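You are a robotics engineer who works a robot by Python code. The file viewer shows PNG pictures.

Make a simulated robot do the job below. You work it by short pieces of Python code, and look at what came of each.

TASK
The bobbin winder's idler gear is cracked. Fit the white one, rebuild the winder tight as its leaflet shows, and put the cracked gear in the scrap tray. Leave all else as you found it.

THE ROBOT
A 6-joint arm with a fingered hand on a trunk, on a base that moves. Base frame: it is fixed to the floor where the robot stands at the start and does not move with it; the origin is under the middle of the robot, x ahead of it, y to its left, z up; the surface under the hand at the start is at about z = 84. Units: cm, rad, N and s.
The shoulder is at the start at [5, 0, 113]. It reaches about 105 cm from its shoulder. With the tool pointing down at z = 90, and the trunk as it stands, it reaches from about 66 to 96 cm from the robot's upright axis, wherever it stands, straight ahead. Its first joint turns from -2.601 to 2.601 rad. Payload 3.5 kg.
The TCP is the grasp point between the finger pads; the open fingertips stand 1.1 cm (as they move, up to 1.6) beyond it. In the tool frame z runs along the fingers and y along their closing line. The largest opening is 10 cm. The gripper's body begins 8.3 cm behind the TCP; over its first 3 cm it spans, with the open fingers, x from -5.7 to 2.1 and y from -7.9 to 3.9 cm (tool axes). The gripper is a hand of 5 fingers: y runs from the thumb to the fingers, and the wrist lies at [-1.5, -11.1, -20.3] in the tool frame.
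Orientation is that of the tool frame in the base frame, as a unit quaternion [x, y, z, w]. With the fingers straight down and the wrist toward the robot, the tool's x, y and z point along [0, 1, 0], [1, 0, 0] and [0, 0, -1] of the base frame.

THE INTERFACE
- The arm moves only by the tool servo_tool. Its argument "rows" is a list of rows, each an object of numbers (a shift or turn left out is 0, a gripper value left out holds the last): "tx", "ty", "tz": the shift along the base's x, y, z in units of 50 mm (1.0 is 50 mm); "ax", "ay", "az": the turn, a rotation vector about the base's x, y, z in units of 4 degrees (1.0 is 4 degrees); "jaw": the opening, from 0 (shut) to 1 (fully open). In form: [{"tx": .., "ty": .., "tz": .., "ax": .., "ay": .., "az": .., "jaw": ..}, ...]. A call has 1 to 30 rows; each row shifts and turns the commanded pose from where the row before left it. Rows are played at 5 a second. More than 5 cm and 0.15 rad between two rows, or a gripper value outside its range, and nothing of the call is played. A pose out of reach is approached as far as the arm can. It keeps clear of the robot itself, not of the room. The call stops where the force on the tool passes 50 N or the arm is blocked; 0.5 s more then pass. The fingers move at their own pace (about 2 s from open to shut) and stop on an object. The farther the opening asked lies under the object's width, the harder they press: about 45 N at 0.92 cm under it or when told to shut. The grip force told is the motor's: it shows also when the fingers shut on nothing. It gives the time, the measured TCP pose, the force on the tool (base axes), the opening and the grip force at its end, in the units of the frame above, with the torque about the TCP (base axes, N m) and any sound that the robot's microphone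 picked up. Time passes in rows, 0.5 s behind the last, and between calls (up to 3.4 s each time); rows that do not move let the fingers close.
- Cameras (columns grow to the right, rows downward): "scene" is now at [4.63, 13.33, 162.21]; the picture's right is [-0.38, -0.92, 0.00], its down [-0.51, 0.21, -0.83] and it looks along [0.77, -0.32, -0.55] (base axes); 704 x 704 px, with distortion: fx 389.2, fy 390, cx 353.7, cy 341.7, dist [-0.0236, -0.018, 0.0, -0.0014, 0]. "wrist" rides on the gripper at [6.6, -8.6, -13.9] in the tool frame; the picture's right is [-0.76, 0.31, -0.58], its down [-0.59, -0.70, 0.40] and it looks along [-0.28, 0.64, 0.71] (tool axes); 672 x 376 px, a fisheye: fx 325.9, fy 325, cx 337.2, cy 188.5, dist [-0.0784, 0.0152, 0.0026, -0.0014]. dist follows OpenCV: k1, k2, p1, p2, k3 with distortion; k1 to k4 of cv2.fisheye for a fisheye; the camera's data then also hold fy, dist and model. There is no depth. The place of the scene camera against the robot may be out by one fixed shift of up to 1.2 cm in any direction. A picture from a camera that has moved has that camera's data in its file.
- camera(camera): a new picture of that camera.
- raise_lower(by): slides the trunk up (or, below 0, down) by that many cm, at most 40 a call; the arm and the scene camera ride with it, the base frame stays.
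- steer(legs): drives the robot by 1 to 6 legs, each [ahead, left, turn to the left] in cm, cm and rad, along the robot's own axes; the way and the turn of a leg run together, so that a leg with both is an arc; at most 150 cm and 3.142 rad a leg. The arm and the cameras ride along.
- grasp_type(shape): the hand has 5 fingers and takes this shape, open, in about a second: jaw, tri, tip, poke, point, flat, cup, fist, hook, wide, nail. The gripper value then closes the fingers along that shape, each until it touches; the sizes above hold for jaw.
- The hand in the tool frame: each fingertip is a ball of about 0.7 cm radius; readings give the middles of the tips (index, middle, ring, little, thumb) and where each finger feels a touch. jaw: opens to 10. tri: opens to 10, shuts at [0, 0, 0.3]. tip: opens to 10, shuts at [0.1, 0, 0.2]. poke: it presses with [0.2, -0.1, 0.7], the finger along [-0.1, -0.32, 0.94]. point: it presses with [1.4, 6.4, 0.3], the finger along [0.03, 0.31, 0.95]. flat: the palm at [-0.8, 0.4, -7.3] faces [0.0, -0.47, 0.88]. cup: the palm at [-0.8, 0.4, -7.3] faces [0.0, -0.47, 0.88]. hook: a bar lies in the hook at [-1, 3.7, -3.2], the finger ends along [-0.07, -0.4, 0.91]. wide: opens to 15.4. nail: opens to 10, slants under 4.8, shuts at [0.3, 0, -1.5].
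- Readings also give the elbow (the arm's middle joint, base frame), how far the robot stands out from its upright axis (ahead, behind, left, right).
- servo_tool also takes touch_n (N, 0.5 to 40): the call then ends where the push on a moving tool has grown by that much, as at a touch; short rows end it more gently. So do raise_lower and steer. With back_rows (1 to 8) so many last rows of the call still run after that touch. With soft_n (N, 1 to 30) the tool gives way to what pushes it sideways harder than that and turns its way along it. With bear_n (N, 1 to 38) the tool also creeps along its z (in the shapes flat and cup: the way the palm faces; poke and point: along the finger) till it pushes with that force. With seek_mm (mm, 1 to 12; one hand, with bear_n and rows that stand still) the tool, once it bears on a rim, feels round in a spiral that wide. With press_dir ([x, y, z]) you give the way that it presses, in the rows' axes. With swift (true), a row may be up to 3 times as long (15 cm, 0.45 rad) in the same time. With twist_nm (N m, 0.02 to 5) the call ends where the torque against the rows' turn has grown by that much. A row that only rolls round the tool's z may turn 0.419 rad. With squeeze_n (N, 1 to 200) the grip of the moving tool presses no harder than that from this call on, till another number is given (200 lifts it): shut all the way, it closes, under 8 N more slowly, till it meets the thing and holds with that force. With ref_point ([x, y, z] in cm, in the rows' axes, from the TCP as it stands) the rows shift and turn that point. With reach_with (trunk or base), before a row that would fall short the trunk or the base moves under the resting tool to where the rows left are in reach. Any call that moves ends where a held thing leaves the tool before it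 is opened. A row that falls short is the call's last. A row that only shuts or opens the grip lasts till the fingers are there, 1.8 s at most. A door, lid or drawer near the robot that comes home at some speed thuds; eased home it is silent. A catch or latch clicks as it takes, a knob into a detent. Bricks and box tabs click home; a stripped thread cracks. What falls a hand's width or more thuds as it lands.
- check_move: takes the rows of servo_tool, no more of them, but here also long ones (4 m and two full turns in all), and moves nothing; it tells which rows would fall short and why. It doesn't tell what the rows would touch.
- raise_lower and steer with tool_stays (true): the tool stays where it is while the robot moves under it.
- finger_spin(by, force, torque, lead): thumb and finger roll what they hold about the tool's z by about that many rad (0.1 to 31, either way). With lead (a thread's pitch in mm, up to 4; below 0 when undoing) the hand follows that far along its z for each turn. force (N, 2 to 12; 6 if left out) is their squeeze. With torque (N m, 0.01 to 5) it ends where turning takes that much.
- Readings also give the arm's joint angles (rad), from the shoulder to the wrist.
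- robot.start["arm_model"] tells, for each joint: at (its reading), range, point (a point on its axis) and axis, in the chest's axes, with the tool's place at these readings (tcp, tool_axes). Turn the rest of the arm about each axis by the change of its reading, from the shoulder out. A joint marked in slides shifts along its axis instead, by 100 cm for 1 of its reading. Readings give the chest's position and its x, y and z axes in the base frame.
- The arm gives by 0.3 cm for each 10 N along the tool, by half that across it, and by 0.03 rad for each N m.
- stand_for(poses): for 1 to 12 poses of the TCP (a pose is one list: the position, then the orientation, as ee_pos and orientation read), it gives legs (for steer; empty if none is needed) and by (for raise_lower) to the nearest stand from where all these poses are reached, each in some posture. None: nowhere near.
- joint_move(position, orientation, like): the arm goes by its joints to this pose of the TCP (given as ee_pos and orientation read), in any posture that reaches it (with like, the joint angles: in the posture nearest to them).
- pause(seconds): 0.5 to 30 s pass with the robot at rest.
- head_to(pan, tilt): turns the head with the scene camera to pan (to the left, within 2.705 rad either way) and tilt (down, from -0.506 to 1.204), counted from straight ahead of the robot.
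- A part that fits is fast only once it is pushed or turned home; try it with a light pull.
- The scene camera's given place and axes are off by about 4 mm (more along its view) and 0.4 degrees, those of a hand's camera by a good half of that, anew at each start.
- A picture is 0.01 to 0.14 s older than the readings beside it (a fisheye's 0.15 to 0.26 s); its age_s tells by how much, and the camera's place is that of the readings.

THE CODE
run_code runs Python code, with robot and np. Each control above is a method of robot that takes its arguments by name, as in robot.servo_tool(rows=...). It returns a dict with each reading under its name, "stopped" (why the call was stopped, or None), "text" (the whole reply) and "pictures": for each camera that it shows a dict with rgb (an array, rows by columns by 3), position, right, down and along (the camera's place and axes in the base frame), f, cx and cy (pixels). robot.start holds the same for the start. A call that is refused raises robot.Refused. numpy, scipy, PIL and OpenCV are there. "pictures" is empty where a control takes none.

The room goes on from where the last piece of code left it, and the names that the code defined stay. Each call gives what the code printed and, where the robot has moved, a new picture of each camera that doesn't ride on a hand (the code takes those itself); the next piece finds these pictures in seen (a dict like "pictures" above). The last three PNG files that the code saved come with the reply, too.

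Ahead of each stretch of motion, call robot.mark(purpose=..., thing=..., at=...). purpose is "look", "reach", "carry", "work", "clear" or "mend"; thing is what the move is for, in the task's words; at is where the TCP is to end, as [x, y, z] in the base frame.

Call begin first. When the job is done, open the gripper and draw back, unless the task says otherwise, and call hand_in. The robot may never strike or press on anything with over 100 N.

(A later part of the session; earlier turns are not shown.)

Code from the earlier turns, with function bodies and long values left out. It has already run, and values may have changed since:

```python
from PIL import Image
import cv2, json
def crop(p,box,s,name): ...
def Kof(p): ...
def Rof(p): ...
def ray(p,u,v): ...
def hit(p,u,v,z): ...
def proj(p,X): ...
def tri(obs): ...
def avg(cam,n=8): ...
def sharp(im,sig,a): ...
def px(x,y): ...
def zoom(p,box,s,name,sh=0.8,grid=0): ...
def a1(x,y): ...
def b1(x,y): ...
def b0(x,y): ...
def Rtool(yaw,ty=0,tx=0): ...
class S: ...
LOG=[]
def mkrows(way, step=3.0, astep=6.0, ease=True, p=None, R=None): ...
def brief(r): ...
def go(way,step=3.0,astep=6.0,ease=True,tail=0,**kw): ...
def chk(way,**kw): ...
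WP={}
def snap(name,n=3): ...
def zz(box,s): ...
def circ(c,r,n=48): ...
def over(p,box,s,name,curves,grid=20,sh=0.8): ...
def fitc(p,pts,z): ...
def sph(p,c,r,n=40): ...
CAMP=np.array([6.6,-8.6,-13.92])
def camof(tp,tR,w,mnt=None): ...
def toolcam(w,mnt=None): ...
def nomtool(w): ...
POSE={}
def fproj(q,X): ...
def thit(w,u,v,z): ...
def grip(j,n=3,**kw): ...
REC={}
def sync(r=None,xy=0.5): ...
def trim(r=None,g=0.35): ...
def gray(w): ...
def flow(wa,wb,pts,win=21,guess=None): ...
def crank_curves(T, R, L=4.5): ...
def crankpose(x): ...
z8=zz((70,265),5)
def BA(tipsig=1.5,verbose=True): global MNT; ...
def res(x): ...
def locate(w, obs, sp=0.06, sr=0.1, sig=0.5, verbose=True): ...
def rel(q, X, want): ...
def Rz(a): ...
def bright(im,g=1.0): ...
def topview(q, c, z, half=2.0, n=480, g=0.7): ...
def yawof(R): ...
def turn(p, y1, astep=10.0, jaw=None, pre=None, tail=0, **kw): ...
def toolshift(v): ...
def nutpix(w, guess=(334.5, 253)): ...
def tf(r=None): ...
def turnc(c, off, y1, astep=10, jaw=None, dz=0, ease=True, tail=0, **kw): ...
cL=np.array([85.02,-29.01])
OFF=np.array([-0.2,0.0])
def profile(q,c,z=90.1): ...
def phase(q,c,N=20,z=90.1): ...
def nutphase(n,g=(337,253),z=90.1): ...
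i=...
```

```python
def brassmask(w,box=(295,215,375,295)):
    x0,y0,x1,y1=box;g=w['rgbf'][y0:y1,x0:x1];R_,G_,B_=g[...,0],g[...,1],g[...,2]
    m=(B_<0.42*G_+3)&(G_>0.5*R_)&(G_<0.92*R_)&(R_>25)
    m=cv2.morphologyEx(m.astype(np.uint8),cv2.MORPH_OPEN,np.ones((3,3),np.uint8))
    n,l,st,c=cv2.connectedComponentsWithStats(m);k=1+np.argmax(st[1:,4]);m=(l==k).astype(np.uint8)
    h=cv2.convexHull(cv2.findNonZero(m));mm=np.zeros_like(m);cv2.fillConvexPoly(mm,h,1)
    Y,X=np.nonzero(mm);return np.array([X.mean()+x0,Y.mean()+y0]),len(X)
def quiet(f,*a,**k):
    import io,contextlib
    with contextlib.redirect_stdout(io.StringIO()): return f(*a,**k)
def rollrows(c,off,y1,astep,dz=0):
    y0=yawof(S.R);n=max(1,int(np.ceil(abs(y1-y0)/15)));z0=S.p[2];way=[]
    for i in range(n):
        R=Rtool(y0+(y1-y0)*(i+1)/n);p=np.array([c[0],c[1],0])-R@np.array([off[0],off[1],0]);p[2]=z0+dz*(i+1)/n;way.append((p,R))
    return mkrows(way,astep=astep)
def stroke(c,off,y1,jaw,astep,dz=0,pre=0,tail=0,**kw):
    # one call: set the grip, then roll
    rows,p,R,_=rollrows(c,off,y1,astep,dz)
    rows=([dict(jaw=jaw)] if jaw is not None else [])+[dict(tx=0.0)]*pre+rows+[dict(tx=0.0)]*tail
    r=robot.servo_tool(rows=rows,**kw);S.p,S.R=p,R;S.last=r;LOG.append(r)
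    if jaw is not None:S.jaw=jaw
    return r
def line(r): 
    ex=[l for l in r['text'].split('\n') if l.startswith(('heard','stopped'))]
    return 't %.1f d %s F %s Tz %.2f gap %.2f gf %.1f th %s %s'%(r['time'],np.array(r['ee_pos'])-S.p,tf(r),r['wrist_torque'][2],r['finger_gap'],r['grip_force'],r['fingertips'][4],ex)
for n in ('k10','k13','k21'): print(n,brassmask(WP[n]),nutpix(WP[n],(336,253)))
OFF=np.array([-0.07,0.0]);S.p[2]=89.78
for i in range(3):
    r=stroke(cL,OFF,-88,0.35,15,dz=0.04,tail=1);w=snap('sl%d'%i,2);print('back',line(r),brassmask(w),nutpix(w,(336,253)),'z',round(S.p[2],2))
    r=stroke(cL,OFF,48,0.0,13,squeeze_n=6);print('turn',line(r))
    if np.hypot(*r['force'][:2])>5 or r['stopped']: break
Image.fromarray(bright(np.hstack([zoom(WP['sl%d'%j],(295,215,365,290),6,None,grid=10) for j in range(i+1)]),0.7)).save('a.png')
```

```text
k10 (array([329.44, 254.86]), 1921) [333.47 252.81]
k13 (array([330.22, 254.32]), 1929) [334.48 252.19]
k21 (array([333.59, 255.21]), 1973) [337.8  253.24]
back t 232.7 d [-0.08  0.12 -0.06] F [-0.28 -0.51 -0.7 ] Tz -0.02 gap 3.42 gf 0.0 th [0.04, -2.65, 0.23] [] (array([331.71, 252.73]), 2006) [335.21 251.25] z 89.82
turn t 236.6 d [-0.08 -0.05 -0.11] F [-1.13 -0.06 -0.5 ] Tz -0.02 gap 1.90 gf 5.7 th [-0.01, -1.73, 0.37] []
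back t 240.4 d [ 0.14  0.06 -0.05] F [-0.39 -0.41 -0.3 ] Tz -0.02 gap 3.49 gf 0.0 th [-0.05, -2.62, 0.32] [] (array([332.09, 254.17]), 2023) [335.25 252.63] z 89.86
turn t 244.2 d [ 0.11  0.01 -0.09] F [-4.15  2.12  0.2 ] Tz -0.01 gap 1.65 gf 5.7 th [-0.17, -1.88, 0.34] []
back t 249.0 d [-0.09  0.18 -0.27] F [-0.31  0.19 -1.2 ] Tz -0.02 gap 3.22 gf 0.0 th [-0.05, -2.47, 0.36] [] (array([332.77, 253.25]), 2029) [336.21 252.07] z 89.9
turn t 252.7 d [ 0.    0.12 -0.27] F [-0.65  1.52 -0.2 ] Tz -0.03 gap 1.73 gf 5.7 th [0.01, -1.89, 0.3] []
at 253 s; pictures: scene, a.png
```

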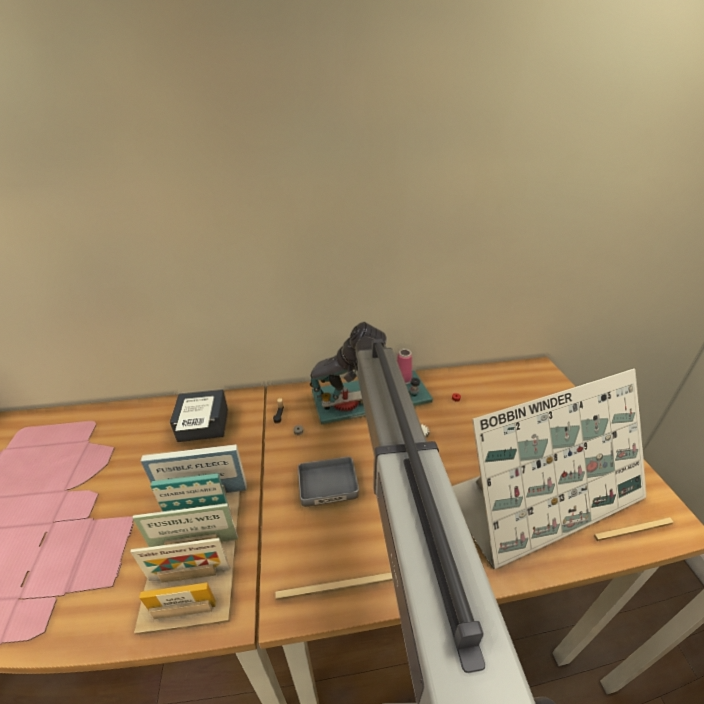

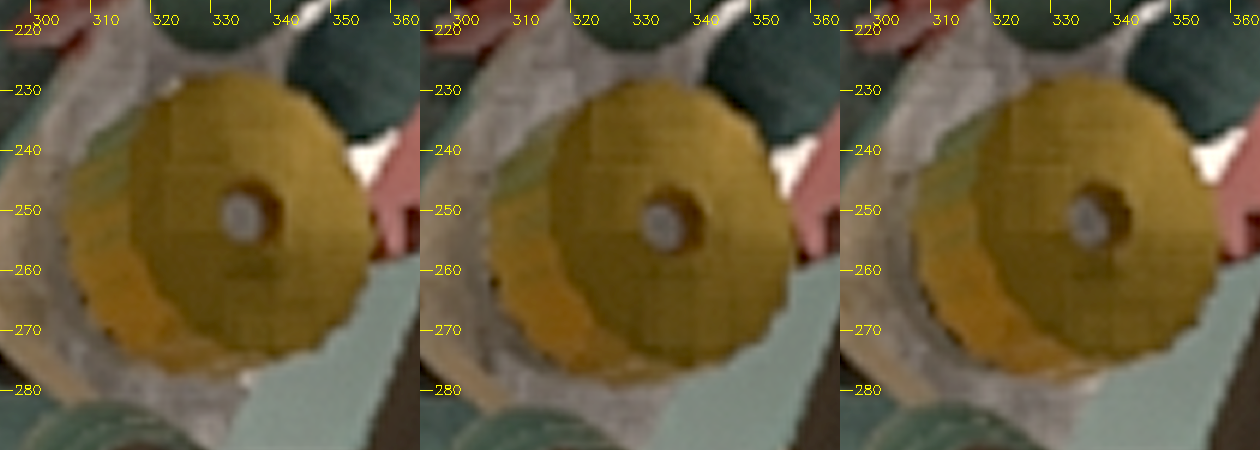

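```python
def meanF(r):
    for l in r['text'].split('\n'):
        if l.startswith('mean force'): return np.array(json.loads(l.split(':',1)[1]))
    return np.array(r['force'])
def nutz(w,c):
    # height of the nut's top, from its outline's centroid and its known axis
    uv,a=brassmask(w);q=camof(*nomtool(w),w);o=q['position'];d=ray(q,*uv)
    t=((np.array(c)-o[:2])@d[:2])/(d[:2]@d[:2]);X=o+t*d
    return X[2]+0.55,X[:2]-c,uv,a
for n in ('k13','k21','sl0','sl1','sl2'): print(n,nutz({**WP[n],'free':False},cL))
S.p[2]=89.72
NZ=[]
def unscrew(c,off,ya,yb,n,ztop,rise=0.035):
    for i in range(n):
        r=stroke(c,off,ya,0.35,16,dz=ztop-0.33-S.p[2],tail=1)
        S.p[2]+=0.4*(r['ee_pos'][2]-S.p[2])
        w=snap('sl',2);z,e,uv,a=nutz(w,c);NZ.append(z)
        ztop=ztop+rise+0.25*np.clip(z-ztop-rise,-0.3,0.3)
        print(len(NZ),'nut top %.2f est %.2f'%(z,ztop),e,uv,a,'d',np.array(r['ee_pos'])-S.p)
        r=stroke(c,off,yb,0.0,14,dz=0.25,tail=3,squeeze_n=6);f=meanF(r);print('   ',f,line(r))
        if np.hypot(*f[:2])>5 or r['stopped'] or f[2]>-0.7: break
    return ztop
zt=unscrew(cL,OFF,-88,48,4,90.24)
zoom(WP['sl'],(285,205,375,295),7,'a.png',grid=10)
```

```text
k13 (np.float64(89.97043477452755), array([ 0.01, -0.01]), array([330.22, 254.32]), 1929)
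k21 (np.float64(90.09278799156324), array([-0.06,  0.05]), array([333.59, 255.21]), 1973)
sl0 (np.float64(90.06207231990942), array([-0.04,  0.03]), array([331.71, 252.73]), 2006)
sl1 (np.float64(90.15848794192439), array([ 0.07, -0.05]), array([332.09, 254.17]), 2023)
sl2 (np.float64(90.13427826151441), array([-0.07,  0.05]), array([332.77, 253.25]), 2029)
1 nut top 90.31 est 90.28 [ 0.03 -0.02] [332.39 253.42] 1993 d [0.19 0.08 0.02]
    [ 0.    1.25 -1.01] t 260.8 d [-0.06  0.08 -0.08] F [1.46 0.43 0.3 ] Tz -0.03 gap 1.87 gf 3.4 th [-0.12, -1.89, 0.24] []
2 nut top 90.22 est 90.29 [ 0. -0.] [331.74 254.36] 1974 d [0.2  0.11 0.02]
    [-0.36  2.16 -0.88] t 269.1 d [ 0.15  0.12 -0.19] F [1.22 1.06 1.3 ] Tz -0.02 gap 1.89 gf 5.2 th [-0.06, -1.8, 0.23] []
3 nut top 90.40 est 90.35 [-0.04  0.03] [333.54 253.79] 2013 d [ 0.01  0.08 -0.06]
    [-2.8   0.78 -1.73] t 276.9 d [-0.01  0.1  -0.13] F [ 1.71 -1.54  2.  ] Tz -0.04 gap 1.70 gf 5.9 th [-0.02, -1.73, 0.34] []
4 nut top 90.44 est 90.40 [-0.01  0.  ] [333.19 252.91] 2006 d [0.03 0.2  0.  ]
    [-2.2   1.32 -1.89] t 285.5 d [-0.05  0.16  0.03] F [ 2.28 -0.31  0.6 ] Tz -0.05 gap 1.56 gf 6.2 th [0.05, -1.88, 0.3] []
at 285 s; pictures: scene, a.png
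```

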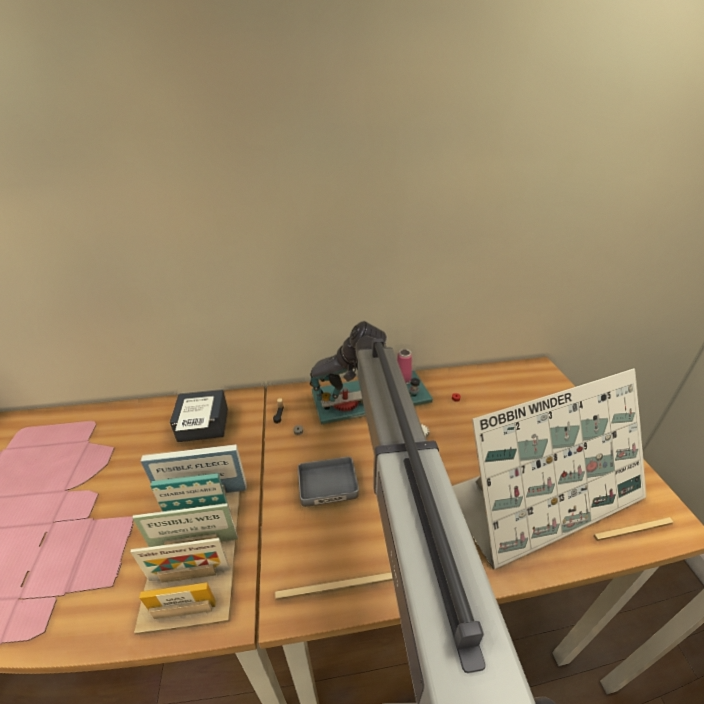

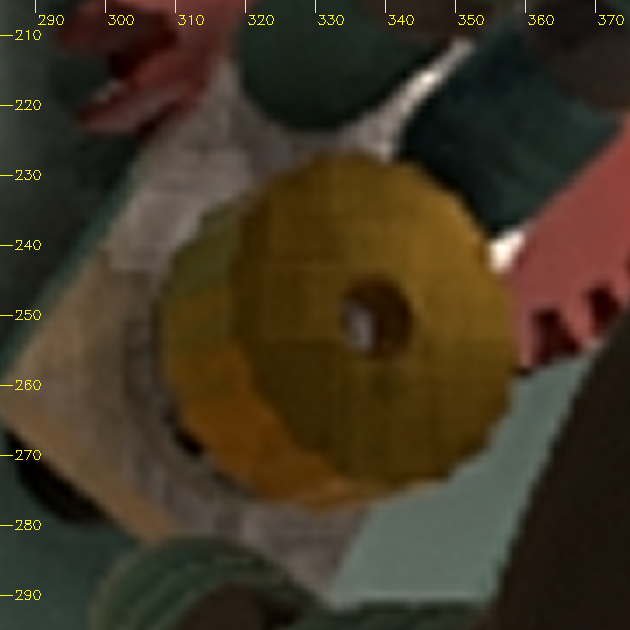

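```python
S.p[:2]+=[0.05,0.08]
zt=unscrew(cL,OFF,-88,48,7,zt+0.02,rise=0.045)
zoom(WP['sl'],(285,205,375,295),7,'a.png',grid=10)
```

```text
5 nut top 90.49 est 90.47 [ 0.04 -0.03] [332.   253.52] 2016 d [ 0.03  0.02 -0.  ]
    [-2.41  0.39 -0.13] t 293.5 d [-0.12  0.02 -0.25] F [ 1.53 -2.19  0.7 ] Tz 0.01 gap 1.70 gf 6.2 th [0.07, -1.89, 0.21] []
at 294 s; pictures: scene, a.png
```

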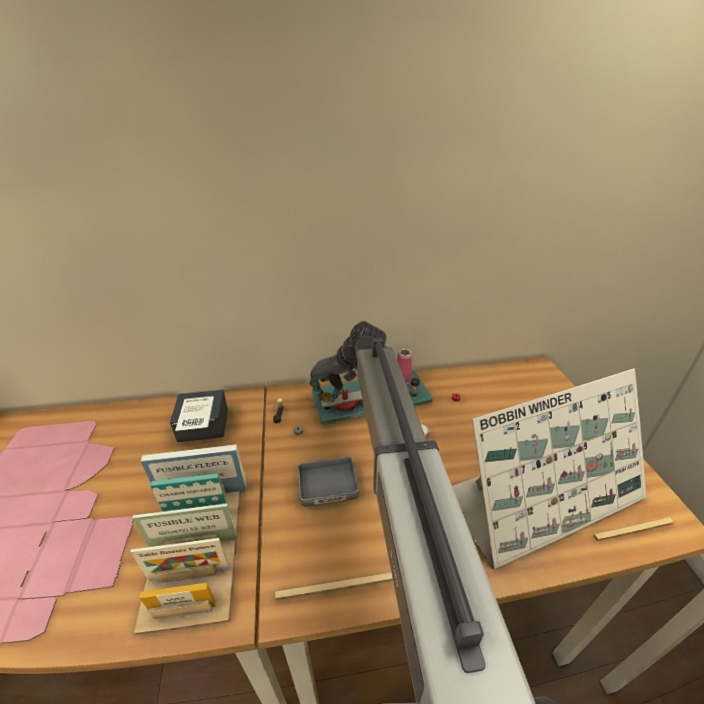

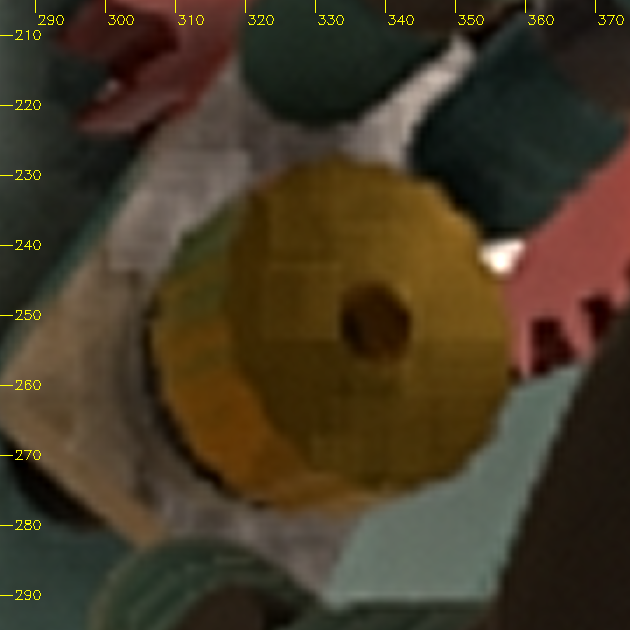

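```python
r=go([(S.p+[0,0,0.35],)],step=0.18,ease=False,tail=3);print(r['fingertips'])
w=snap('nL5',3);zoom(w,(275,205,385,305),7,'a.png',grid=10)
```

```text
t 294.6 pos [85.06, -28.94, 90.24] d [ 0.09  0.02 -0.44] drot [-0.07  0.15  0.06] F [-2.4, 1.0, -5.6] T [0.03, -0.01, -0.03] gap 1.66 gf 5.9 stop None
   > mean force: [-2.6, 0.2, -5.05]
   > touch: [[0.69, 1.0, 0.47], [-0.7, 1.14, 0.34], -, -, [-0.21, -1.17, 0.28]]
   > joints allow a turn about the tool's z of: [2.793, -0.698]
[[0.89, 1.34, 0.32], [-0.88, 1.65, 0.47], [-2.31, -1.88, -5.51], [-3.21, -1.73, -6.15], [-0.01, -1.79, 0.29]]
at 295 s; pictures: scene, a.png
```

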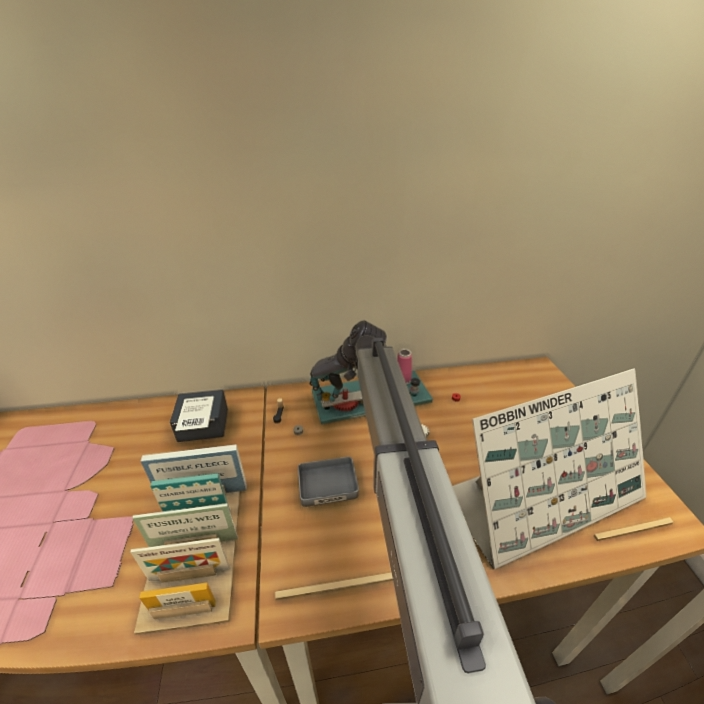

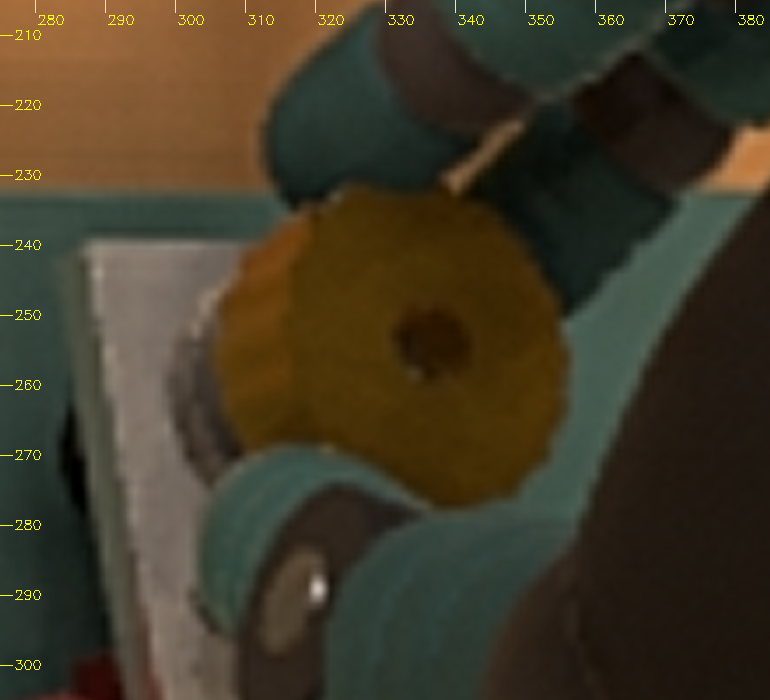

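```python
def unscrew(c,off,ya,yb,n,ztop,rise=0.045,pull=0.45):
    for i in range(n):
        r=stroke(c,off,ya,0.35,16,dz=ztop-0.33-S.p[2],tail=1)
        S.p+=np.array([0.2,0.2,0.3])*(np.array(r['ee_pos'])-S.p)
        w=snap('sl',2);z,e,uv,a=nutz(w,c);NZ.append(z)
        ztop=ztop+rise+0.25*np.clip(z-ztop-rise,-0.3,0.3)
        print(len(NZ),'nut top %.2f est %.2f'%(z,ztop),e,uv,a,'d',np.array(r['ee_pos'])-S.p)
        r=stroke(c,off,yb,0.0,14,dz=pull,tail=3,squeeze_n=6);f=meanF(r);print('   ',f,line(r))
        if np.hypot(*f[:2])>5.5 or r['stopped'] or f[2]>-0.7: break
    return ztop
zt=unscrew(cL,OFF,-88,48,8,zt)
zoom(WP['sl'],(285,205,375,295),7,'a.png',grid=10)
```

```text
6 nut top 90.65 est 90.55 [-0.03  0.02] [334.29 253.24] 2039 d [ 0.03  0.05 -0.12]
    [-0.88  1.1  -4.62] t 303.8 d [ 0.04  0.13 -0.24] F [ 0.85 -0.1   4.  ] Tz -0.03 gap 2.02 gf 6.0 th [0.01, -1.87, 0.21] []
7 nut top 90.55 est 90.58 [-0.06  0.04] [332.37 254.53] 2021 d [ 0.    0.03 -0.03]
    [-0.64  0.24 -0.68] t 312.0 d [ 0.03  0.03 -0.13] F [ 1.14 -0.08  0.7 ] Tz -0.01 gap 2.02 gf 6.0 th [-0.12, -1.72, 0.28] []
at 312 s; pictures: scene, a.png
```

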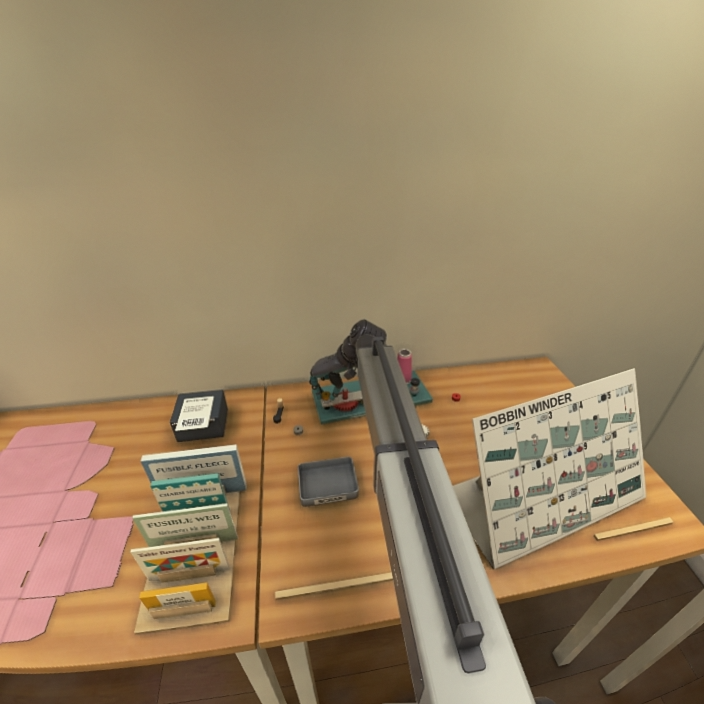

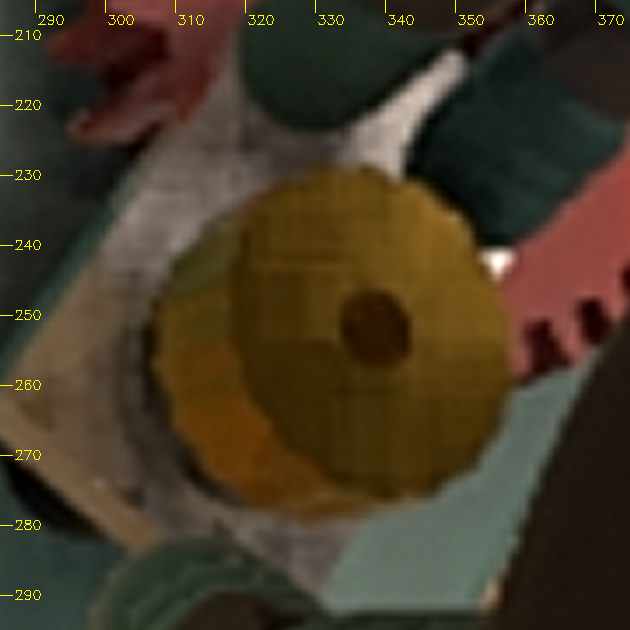

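```python
print(S.p,yawof(S.R))
r=go([(S.p+[0,0,0.6],)],step=0.2,ease=False,tail=3);print(r['fingertips'])
w=snap('nL6',3);zoom(w,(275,205,385,305),7,'a.png',grid=10)
```

```text
[ 84.97 -28.96  90.66] 48.00000000000001
t 313.3 pos [85.07, -28.96, 91.19] d [ 0.1   0.   -0.07] drot [0.04 0.11 0.06] F [0.9, 0.6, 0.4] T [-0.02, 0.0, 0.0] gap 1.92 gf 6.2 stop None
   > mean force: [-0.02, -0.04, -0.56]
   > touch: [[0.45, 1.21, 0.38], [-0.62, 1.25, 0.39], -, -, [0.06, -1.13, 0.29]]
   > joints allow a turn about the tool's z of: [2.793, -0.698]
[[0.82, 1.6, 0.38], [-0.87, 1.58, 0.32], [-2.3, -1.89, -5.55], [-3.18, -1.71, -6.24], [-0.12, -1.72, 0.28]]
at 313 s; pictures: scene, a.png
```

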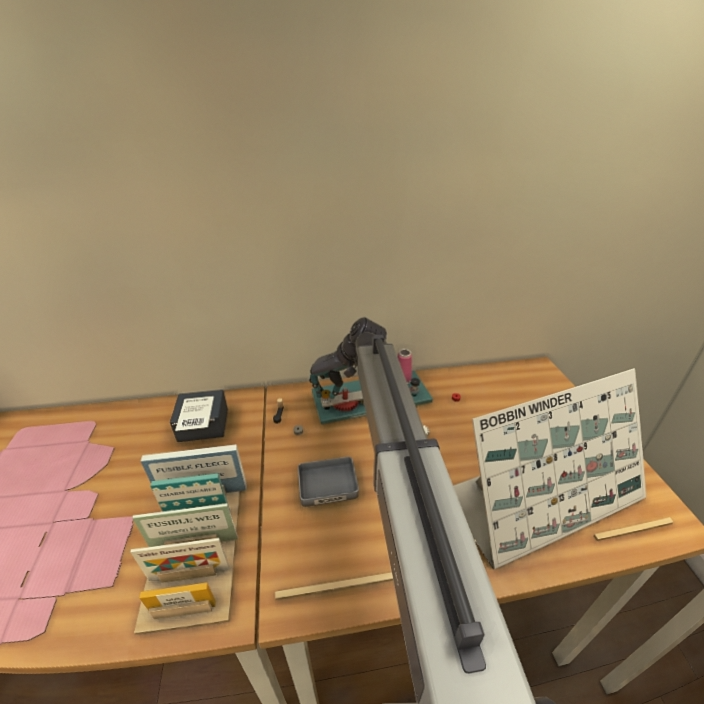

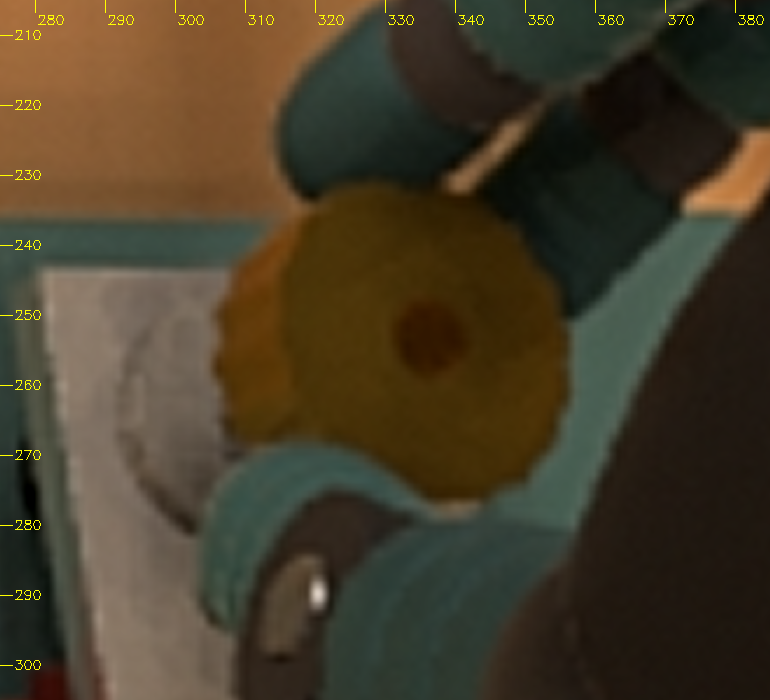

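```python
trim()
robot.mark(purpose="carry",thing="left thumb nut",at=[75.3,-25.5,85.5])
r=go([(S.p+[0,0,1.6],)],step=0.8,ease=False)
w=snap('nL7',3);zoom(w,(235,195,385,315),7,'a.png',grid=10)
r=go([([82.5,-28,93.5],Rtool(35)),([76,-25.8,90],Rtool(0)),([75.3,-25.5,87],Rtool(-7))],step=2.5,astep=7);trim()
w=snap('nL8',3);zoom(w,(0,0,672,376),2,'b.png',grid=50)
r=go([([75.3,-25.5,84.9],Rtool(-7))],step=0.25,ease=False,touch_n=2.2);print(r['fingertips'])
w=snap('nL9',3)
```

```text
t 314.1 pos [85.0, -28.86, 92.73] d [-0.   0.1 -0.1] drot [-0.01 -0.04  0.04] F [-0.1, -0.3, 0.5] T [0.01, 0.02, 0.0] gap 1.92 gf 6.1 stop None
   > touch: [[0.37, 1.14, 0.4], [-0.63, 1.24, 0.39], -, -, [0.03, -1.3, 0.31]]
   > joints allow a turn about the tool's z of: [2.793, -0.698]
t 316.4 pos [75.22, -25.47, 86.92] d [-0.08  0.03 -0.08] drot [ 0.06 -0.41  0.03] F [-0.8, -0.1, -0.9] T [0.01, 0.04, 0.02] gap 1.92 gf 6.2 stop None
   > touch: [[0.35, 1.19, 0.43], [-0.6, 1.2, 0.38], -, -, [0.14, -1.19, 0.32]]
   > joints allow a turn about the tool's z of: [2.269, -2.443]
t 318.7 pos [75.27, -25.51, 85.31] d [-0.03 -0.01  0.41] drot [-0.09 -0.08  0.19] F [0.1, 0.3, -1.5] T [0.01, 0.03, 0.02] gap 2.07 gf 6.1 stop stopped in row 9: the force on the tool changed by as much as was asked; the commanded pose now lies on the row's line, as far along as the tool got
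   > touch: [[0.45, 1.2, 0.31], [-0.6, 1.18, 0.35], -, -, [0.0, -1.12, 0.26]]
   > joints allow a turn about the tool's z of: [2.443, -2.443]
   > stopped in row 9: the force on the tool changed by as much as was asked; the commanded pose now lies on the row's line, as far along as the tool got
[[0.89, 1.6, 0.3], [-0.87, 1.58, 0.32], [-2.3, -1.89, -5.55], [-3.18, -1.71, -6.24], [-0.11, -1.82, 0.32]]
at 319 s; pictures: scene, a.png, b.png
```

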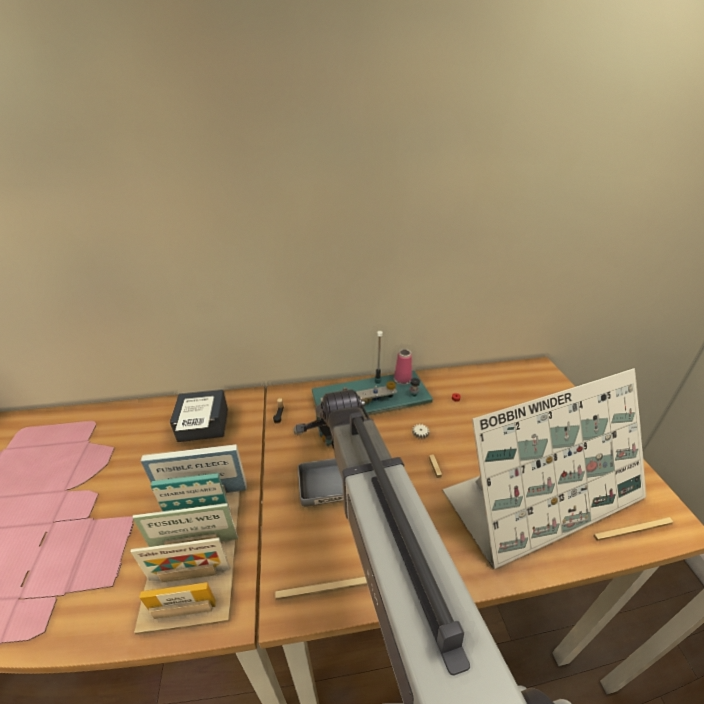

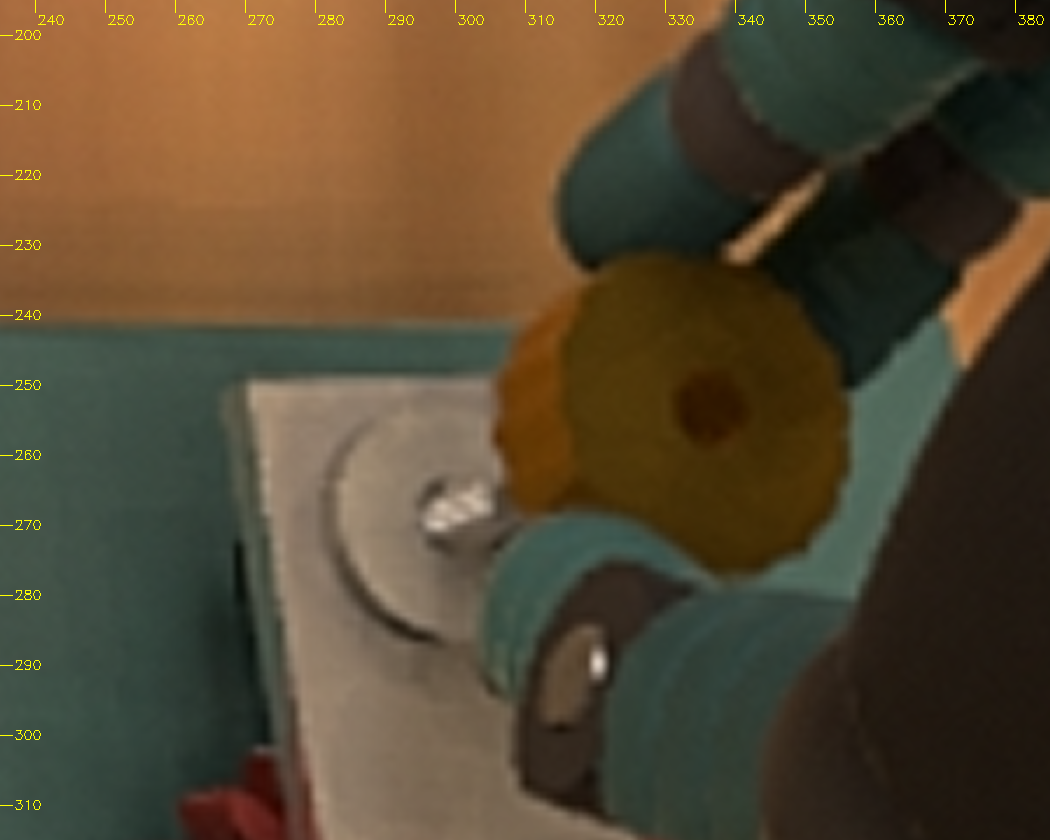

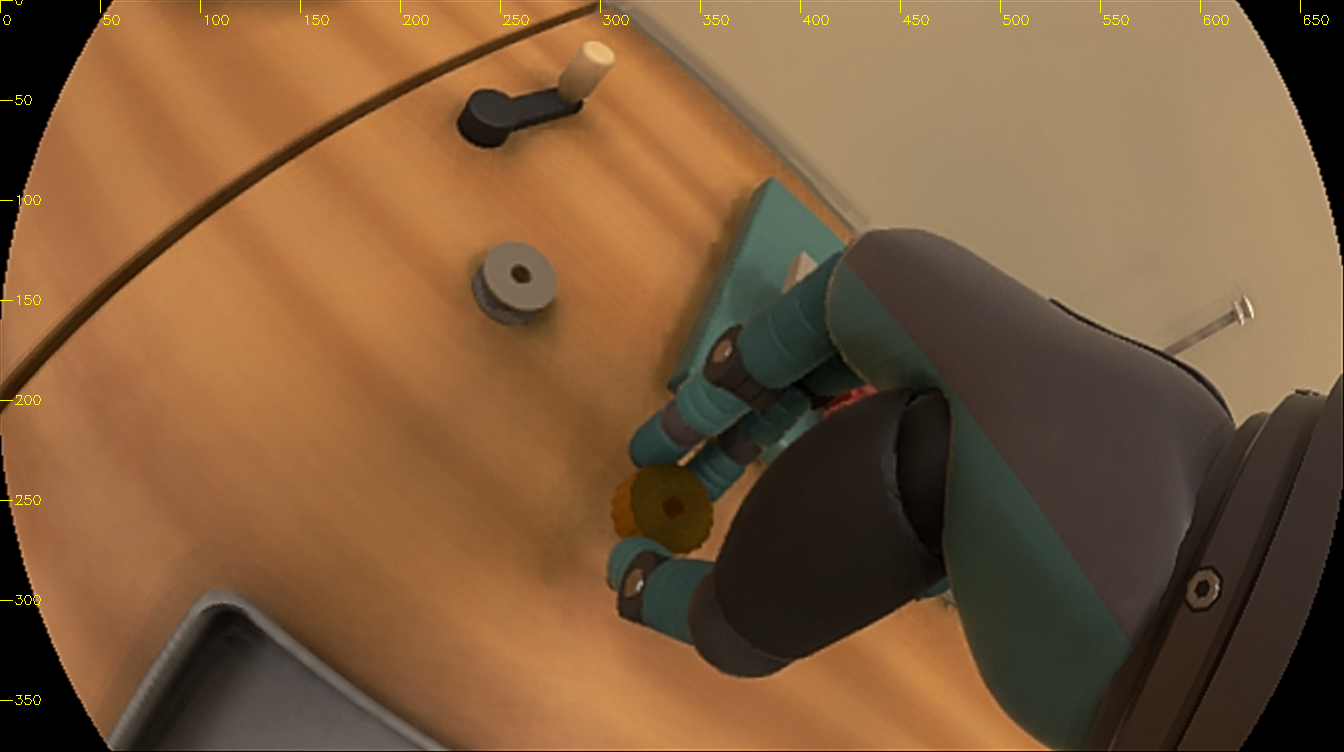

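```python
S.p=np.array([75.28,-25.5,85.31]);REC['nutLpark']=(S.p.copy(),S.R.copy())
robot.mark(purpose="clear",thing="left thumb nut",at=[75.3,-25.5,89])
r=grip(0.36,n=0)
robot.mark(purpose="reach",thing="right thumb nut",at=[82.75,-47.7,89.8])
way=[(S.p+[0,0,3.5],),([76.5,-33,93],Rtool(-22)),([80.5,-45,95],Rtool(-45)),([82.7,-47.7,93],Rtool(-50))]
chk(way)
r=go(way,step=2.8);trim()
w=snap('I',4);zoom(w,(0,0,672,376),2,'a.png',grid=50);zoom(w,(150,180,380,340),6,'b.png',grid=20)
```

```text
t 320.4 pos [75.35, -25.37, 85.32] d [0.07 0.13 0.01] drot [-0.09 -0.08  0.19] F [-0.2, 1.0, -0.5] T [0.01, 0.01, -0.02] gap 3.65 gf 0.1 stop None
   > mean force: [0.25, -0.16, -0.14]
   > joints allow a turn about the tool's z of: [2.443, -2.443]
[[0.87, 2.54, 0.32], [-0.79, 2.41, 0.36], [-2.31, -1.61, -4.18], [-3.37, -1.52, -5.05], [0.02, -2.58, 0.31]]
every row is in reach
fingertips at the last pose, as now bent (base frame): [[85.0, -48.9, 92.6], [83.7, -50.0, 92.5], [79.9, -47.8, 97.0], [79.2, -48.6, 97.9], [81.0, -45.6, 92.6]]
t 324.0 pos [82.76, -47.49, 92.96] d [ 0.06  0.21 -0.04] drot [0.28 0.23 0.13] F [0.8, -0.6, 0.1] T [0.03, -0.01, 0.0] gap 3.65 gf 0.0 stop None
   > joints allow a turn about the tool's z of: [1.047, -1.92]
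at 324 s; pictures: scene, a.png, b.png
```

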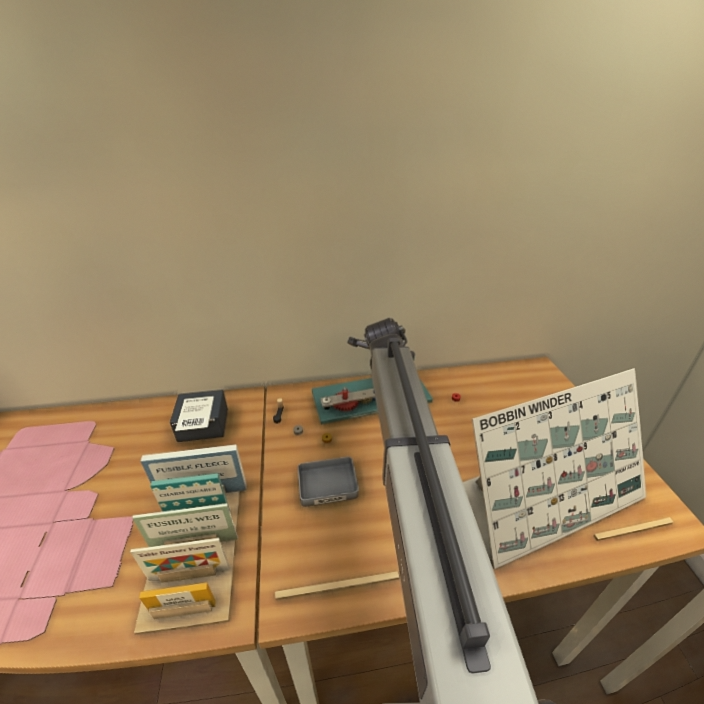

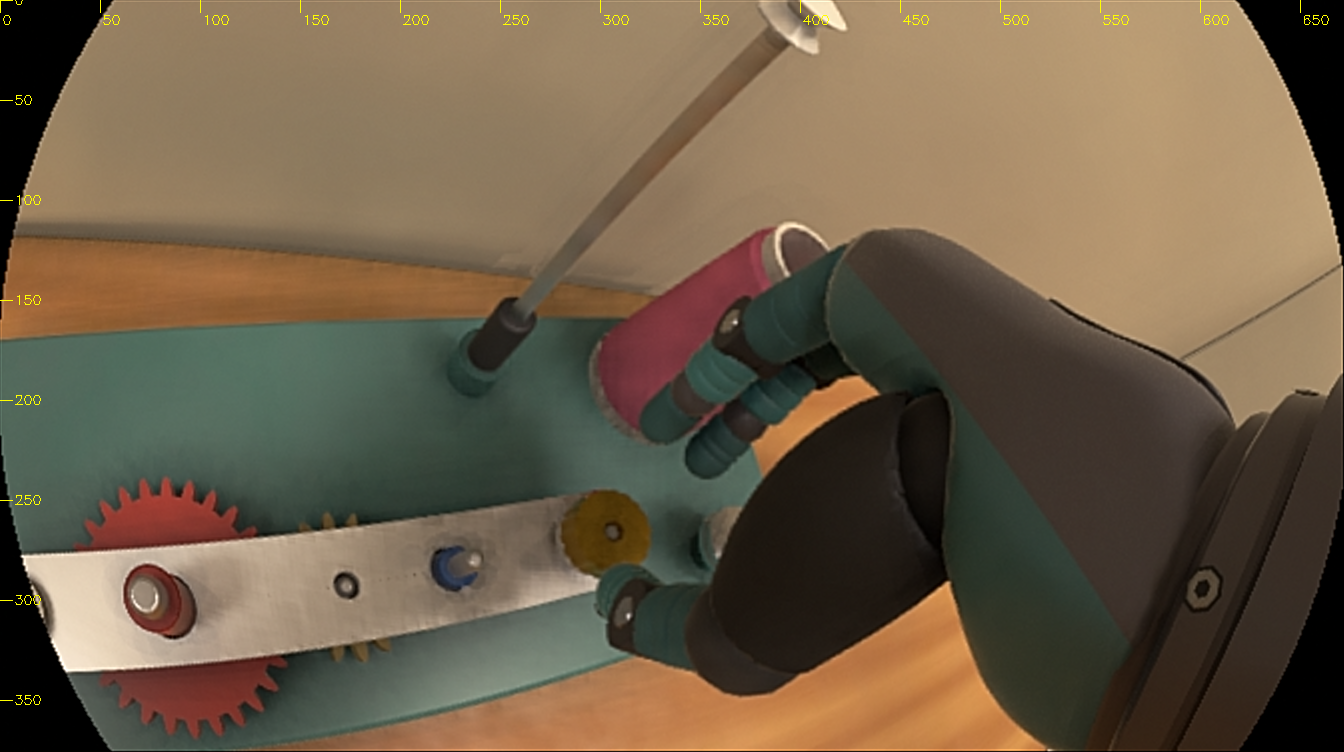

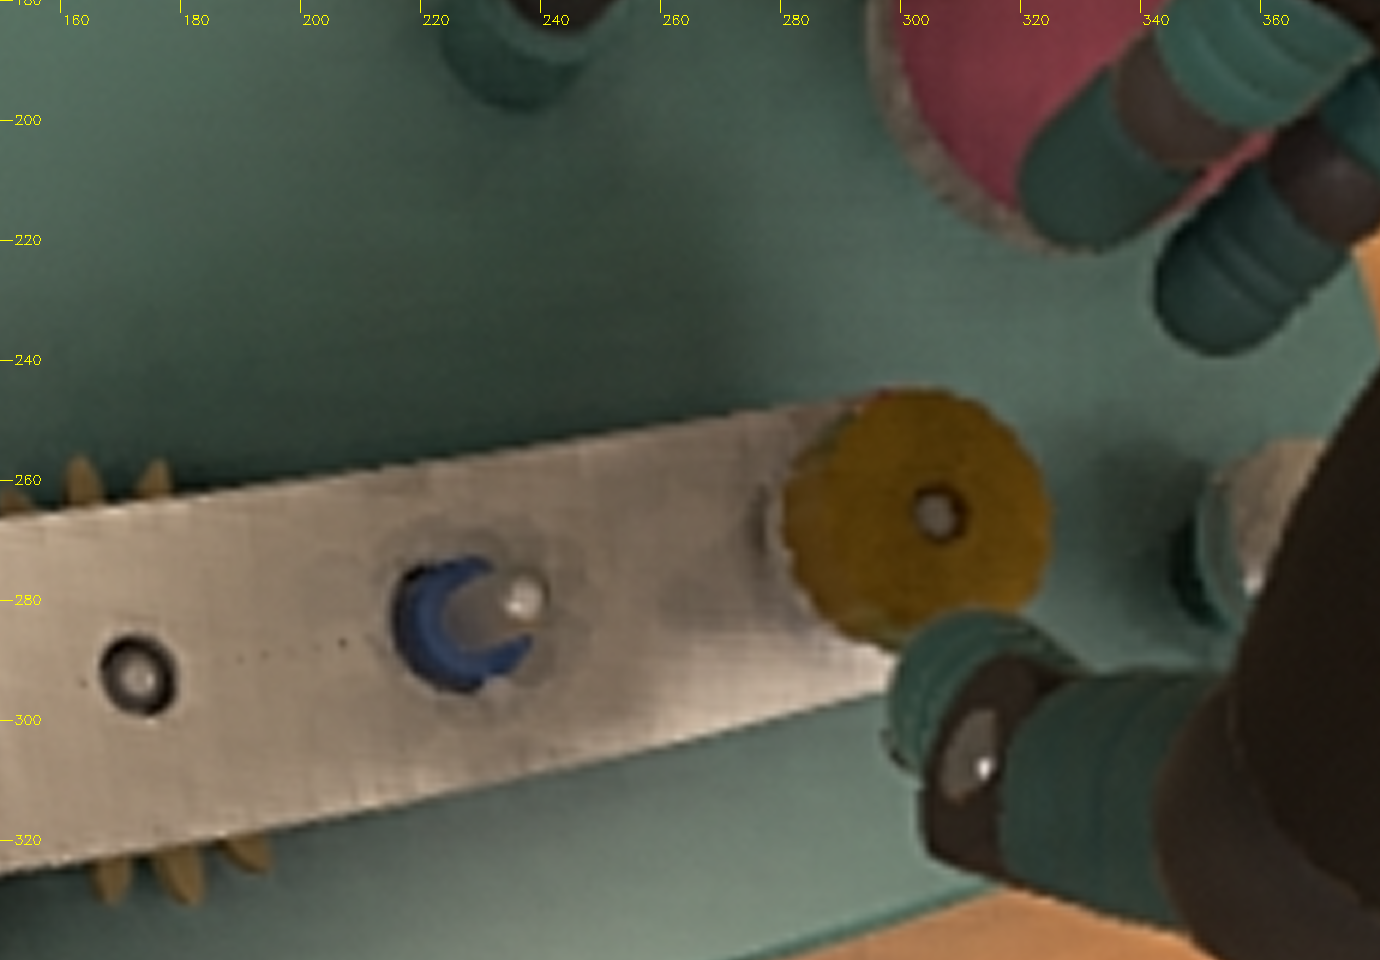

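```python
def camq(n): return camof(*nomtool(WP[n]),WP[n])
WP['k4']['free']=False
q=camq('I');zI=zz((150,180),6)
cR=hit(q,*zI(939,513),90.1);print('nutR',cR,q['tp'],'hole',hit(q,*zI(138,675),88.32),'spin',hit(q,*zI(523,598),90.43),'rshaft',hit(q,72.5,296.5,91.89))
print(tri([(q,402,7),(camq('k4'),526,34),(camq('nL8'),620,154)]))
rod=tri([(q,402,7),(camq('k4'),526,34),(camq('nL8'),620,154)])[0]
for y in (-112,-105,-95,-15,-10):
    R=Rtool(y);p=np.array([cR[0],cR[1],89.8]);cam=p+R@CAMP;wr=p+R@[-1.5,-11.1,-20.3];sh=np.array([7.45,-18,113])
    u=(wr-sh)[:2]/np.linalg.norm((wr-sh)[:2]);lf=np.array([45.94,-44.12])-sh[:2]
    print(y,'cam-rod',np.linalg.norm((cam-rod)[:2]).round(1),'reach',np.linalg.norm(wr-sh).round(1),'leaflet',abs(u[0]*lf[1]-u[1]*lf[0]).round(1))
```

```text
nutR [ 82.64 -47.56  90.1 ] [ 82.77 -47.51  92.99] hole [ 83.61 -39.61  88.32] spin [ 83.16 -42.93  90.43] rshaft [ 84.28 -34.11  91.89]
(array([ 90.03, -47.23, 103.09]), [array([0.44, 0.44]), array([-1.52,  0.74]), array([ 1.08, -0.71])])
-112 cam-rod 5.5 reach 80.2 leaflet 16.4
-105 cam-rod 6.4 reach 78.9 leaflet 16.4
-95 cam-rod 7.7 reach 76.9 leaflet 16.2
-15 cam-rod 16.3 reach 70.0 leaflet 8.4
-10 cam-rod 16.6 reach 70.4 leaflet 7.8
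at 324 s; pictures: none, as the robot has not moved
```

```python
cR=cR[:2]-(q['tp']-S.p)[:2]
OFFH=np.array([-0.22,0.0])
def at(c,off,yaw,z): 
    R=Rtool(yaw);p=np.array([c[0],c[1],z])-R@np.array([off[0],off[1],0]);return p,R
r=go([(*at(cR,OFFH,-72,91.6),0.36),(*at(cR,OFFH,-85,89.78),0.36)],step=1.0,astep=8,tail=1,touch_n=4)
w=snap('nR0',3);uv=nutpix(w,(337,253));v=thit(w,uv[0]+1.1,uv[1]-0.2,-0.3);print(uv,v,nutz(w,cR))
zoom(w,(285,205,375,295),7,'a.png',grid=10)
```

```text
t 325.9 pos [82.87, -47.59, 89.59] d [ 0.06  0.07 -0.19] drot [-0.11 -0.12  0.27] F [-0.1, 0.1, -0.7] T [-0.02, -0.01, -0.01] gap 3.65 gf 0.1 stop None
   > joints allow a turn about the tool's z of: [0.524, -2.443]
[337.58 254.04] [-0.24 -0.03 -0.3 ] (np.float64(89.98257592200686), array([ 0.01, -0.01]), array([333.22, 255.16]), 1914)
at 326 s; pictures: scene, a.png
```

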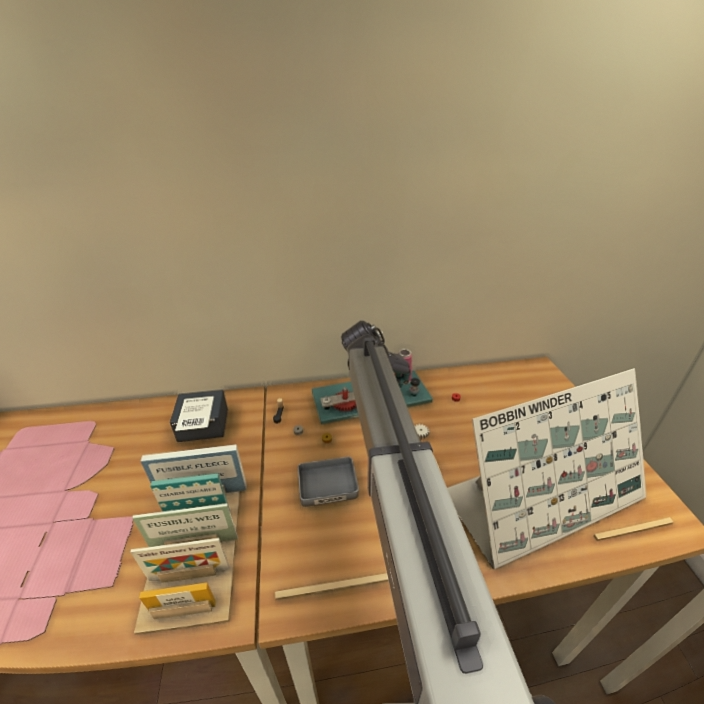

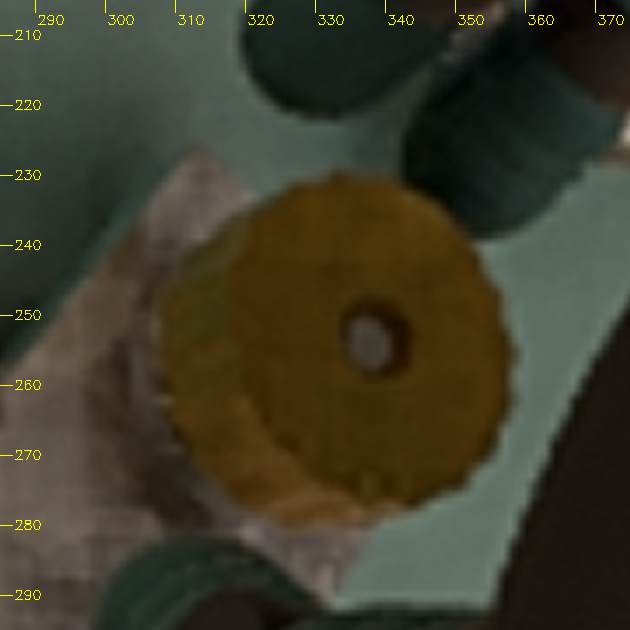

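```python
robot.mark(purpose="work",thing="right thumb nut",at=list(S.p))
r=grip(0.0,n=3,squeeze_n=28);print(tf(),nutphase('nR0'))
pk=0;sq=28
for i,da in enumerate((16,10,8,8,8,8,8,7)):
    r=turnc(cR,OFFH,yawof(S.R)+da,astep=5,ease=False,squeeze_n=sq); snap('m%d'%i,2)
    print('    ',r['fingertips'][0],r['fingertips'][1],r['fingertips'][4],tf(),nutphase('m%d'%i))
    tz=-r['wrist_torque'][2]
    if np.hypot(*r['force'][:2])>9 or abs(r['fingertips'][4][0])>0.8:
        r=grip(0.36,n=1);break
    if tz<pk-0.03: sq=max(12,min(sq,tz*100))
    pk=max(pk,tz)
```

```text
t 327.9 pos [82.88, -47.58, 89.57] d [ 0.07  0.08 -0.21] drot [ 0.   -0.11  0.39] F [0.4, -0.6, -0.1] T [-0.05, 0.02, 0.04] gap 1.94 gf 19.8 stop None
   > mean force: [0.06, -0.25, -0.05]
   > touch: [[0.6, 1.11, 0.45], [-0.62, 1.12, 0.38], -, -, [0.04, -1.14, 0.24]]
   > joints allow a turn about the tool's z of: [0.524, -2.443]
[[0.98, 1.46, 0.42], [-0.89, 1.47, 0.42], [-2.27, -1.8, -4.51], [-3.22, -1.75, -5.21], [-0.05, -1.78, 0.19]]
[0.35 0.63 0.1 ] [-6.705, 0.016, 276.0]
t 329.1 pos [82.85, -47.58, 89.64] d [ 0.05  0.02 -0.14] drot [-0.29  0.3  -0.02] F [-5.0, -0.6, -0.2] T [0.01, -0.02, -0.16] gap 1.6 gf 28.0 stop None
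   > touch: [[0.64, 1.01, 0.3], [-0.71, 1.12, 0.29], -, -, [0.32, -1.16, 0.26]]
   > joints allow a turn about the tool's z of: [0.873, -2.269]
     [0.84, 1.35, 0.31] [-1.05, 1.44, 0.38] [0.28, -1.62, 0.24] [-4.88 -1.23  0.2 ] [-5.676, 0.018, 122.0]
t 330.1 pos [82.82, -47.57, 89.67] d [ 0.04 -0.01 -0.11] drot [-0.08 -0.14 -0.26] F [2.1, -1.3, 0.3] T [-0.05, 0.01, -0.18] gap 1.48 gf 27.7 stop None
   > touch: [[0.84, 0.76, 0.35], [-0.32, 1.09, 0.28], -, -, [0.27, -1.2, 0.2]]
   > joints allow a turn about the tool's z of: [1.047, -2.094]
     [1.03, 1.29, 0.34] [-0.54, 1.55, 0.32] [0.37, -1.67, 0.23] [ 1.13  2.2  -0.3 ] [-4.179, 0.012, 210.0]
t 330.9 pos [83.06, -47.12, 89.65] d [ 0.29  0.42 -0.13] drot [-0.43 -0.15  0.26] F [6.5, 7.0, 0.4] T [-0.03, -0.07, 0.01] gap 1.43 gf 27.9 stop None
   > touch: [[0.5, 0.7, 0.15], [-1.08, 1.19, 0.46], -, -, [0.01, -0.86, 0.18]]
   > joints allow a turn about the tool's z of: [1.047, -1.92]
     [0.92, 0.78, 0.16] [-1.26, 1.58, 0.31] [0.21, -1.32, 0.17] [ 9.46 -1.35 -0.4 ] [2.253, 0.008, 25.0]
t 334.0 pos [83.2, -47.13, 89.61] d [ 0.43  0.41 -0.17] drot [-0.46 -0.41  0.26] F [-0.3, 0.3, 0.0] T [0.0, -0.03, 0.03] gap 3.81 gf 0.1 stop None
   > mean force: [1.1, 0.87, 0.06]
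   > joints allow a turn about the tool's z of: [1.047, -1.92]
[[0.95, 2.48, 0.35], [-0.9, 2.47, 0.42], [-2.35, -1.66, -4.12], [-3.33, -1.56, -4.93], [-0.03, -2.57, 0.21]]
at 334 s; pictures: scene
```

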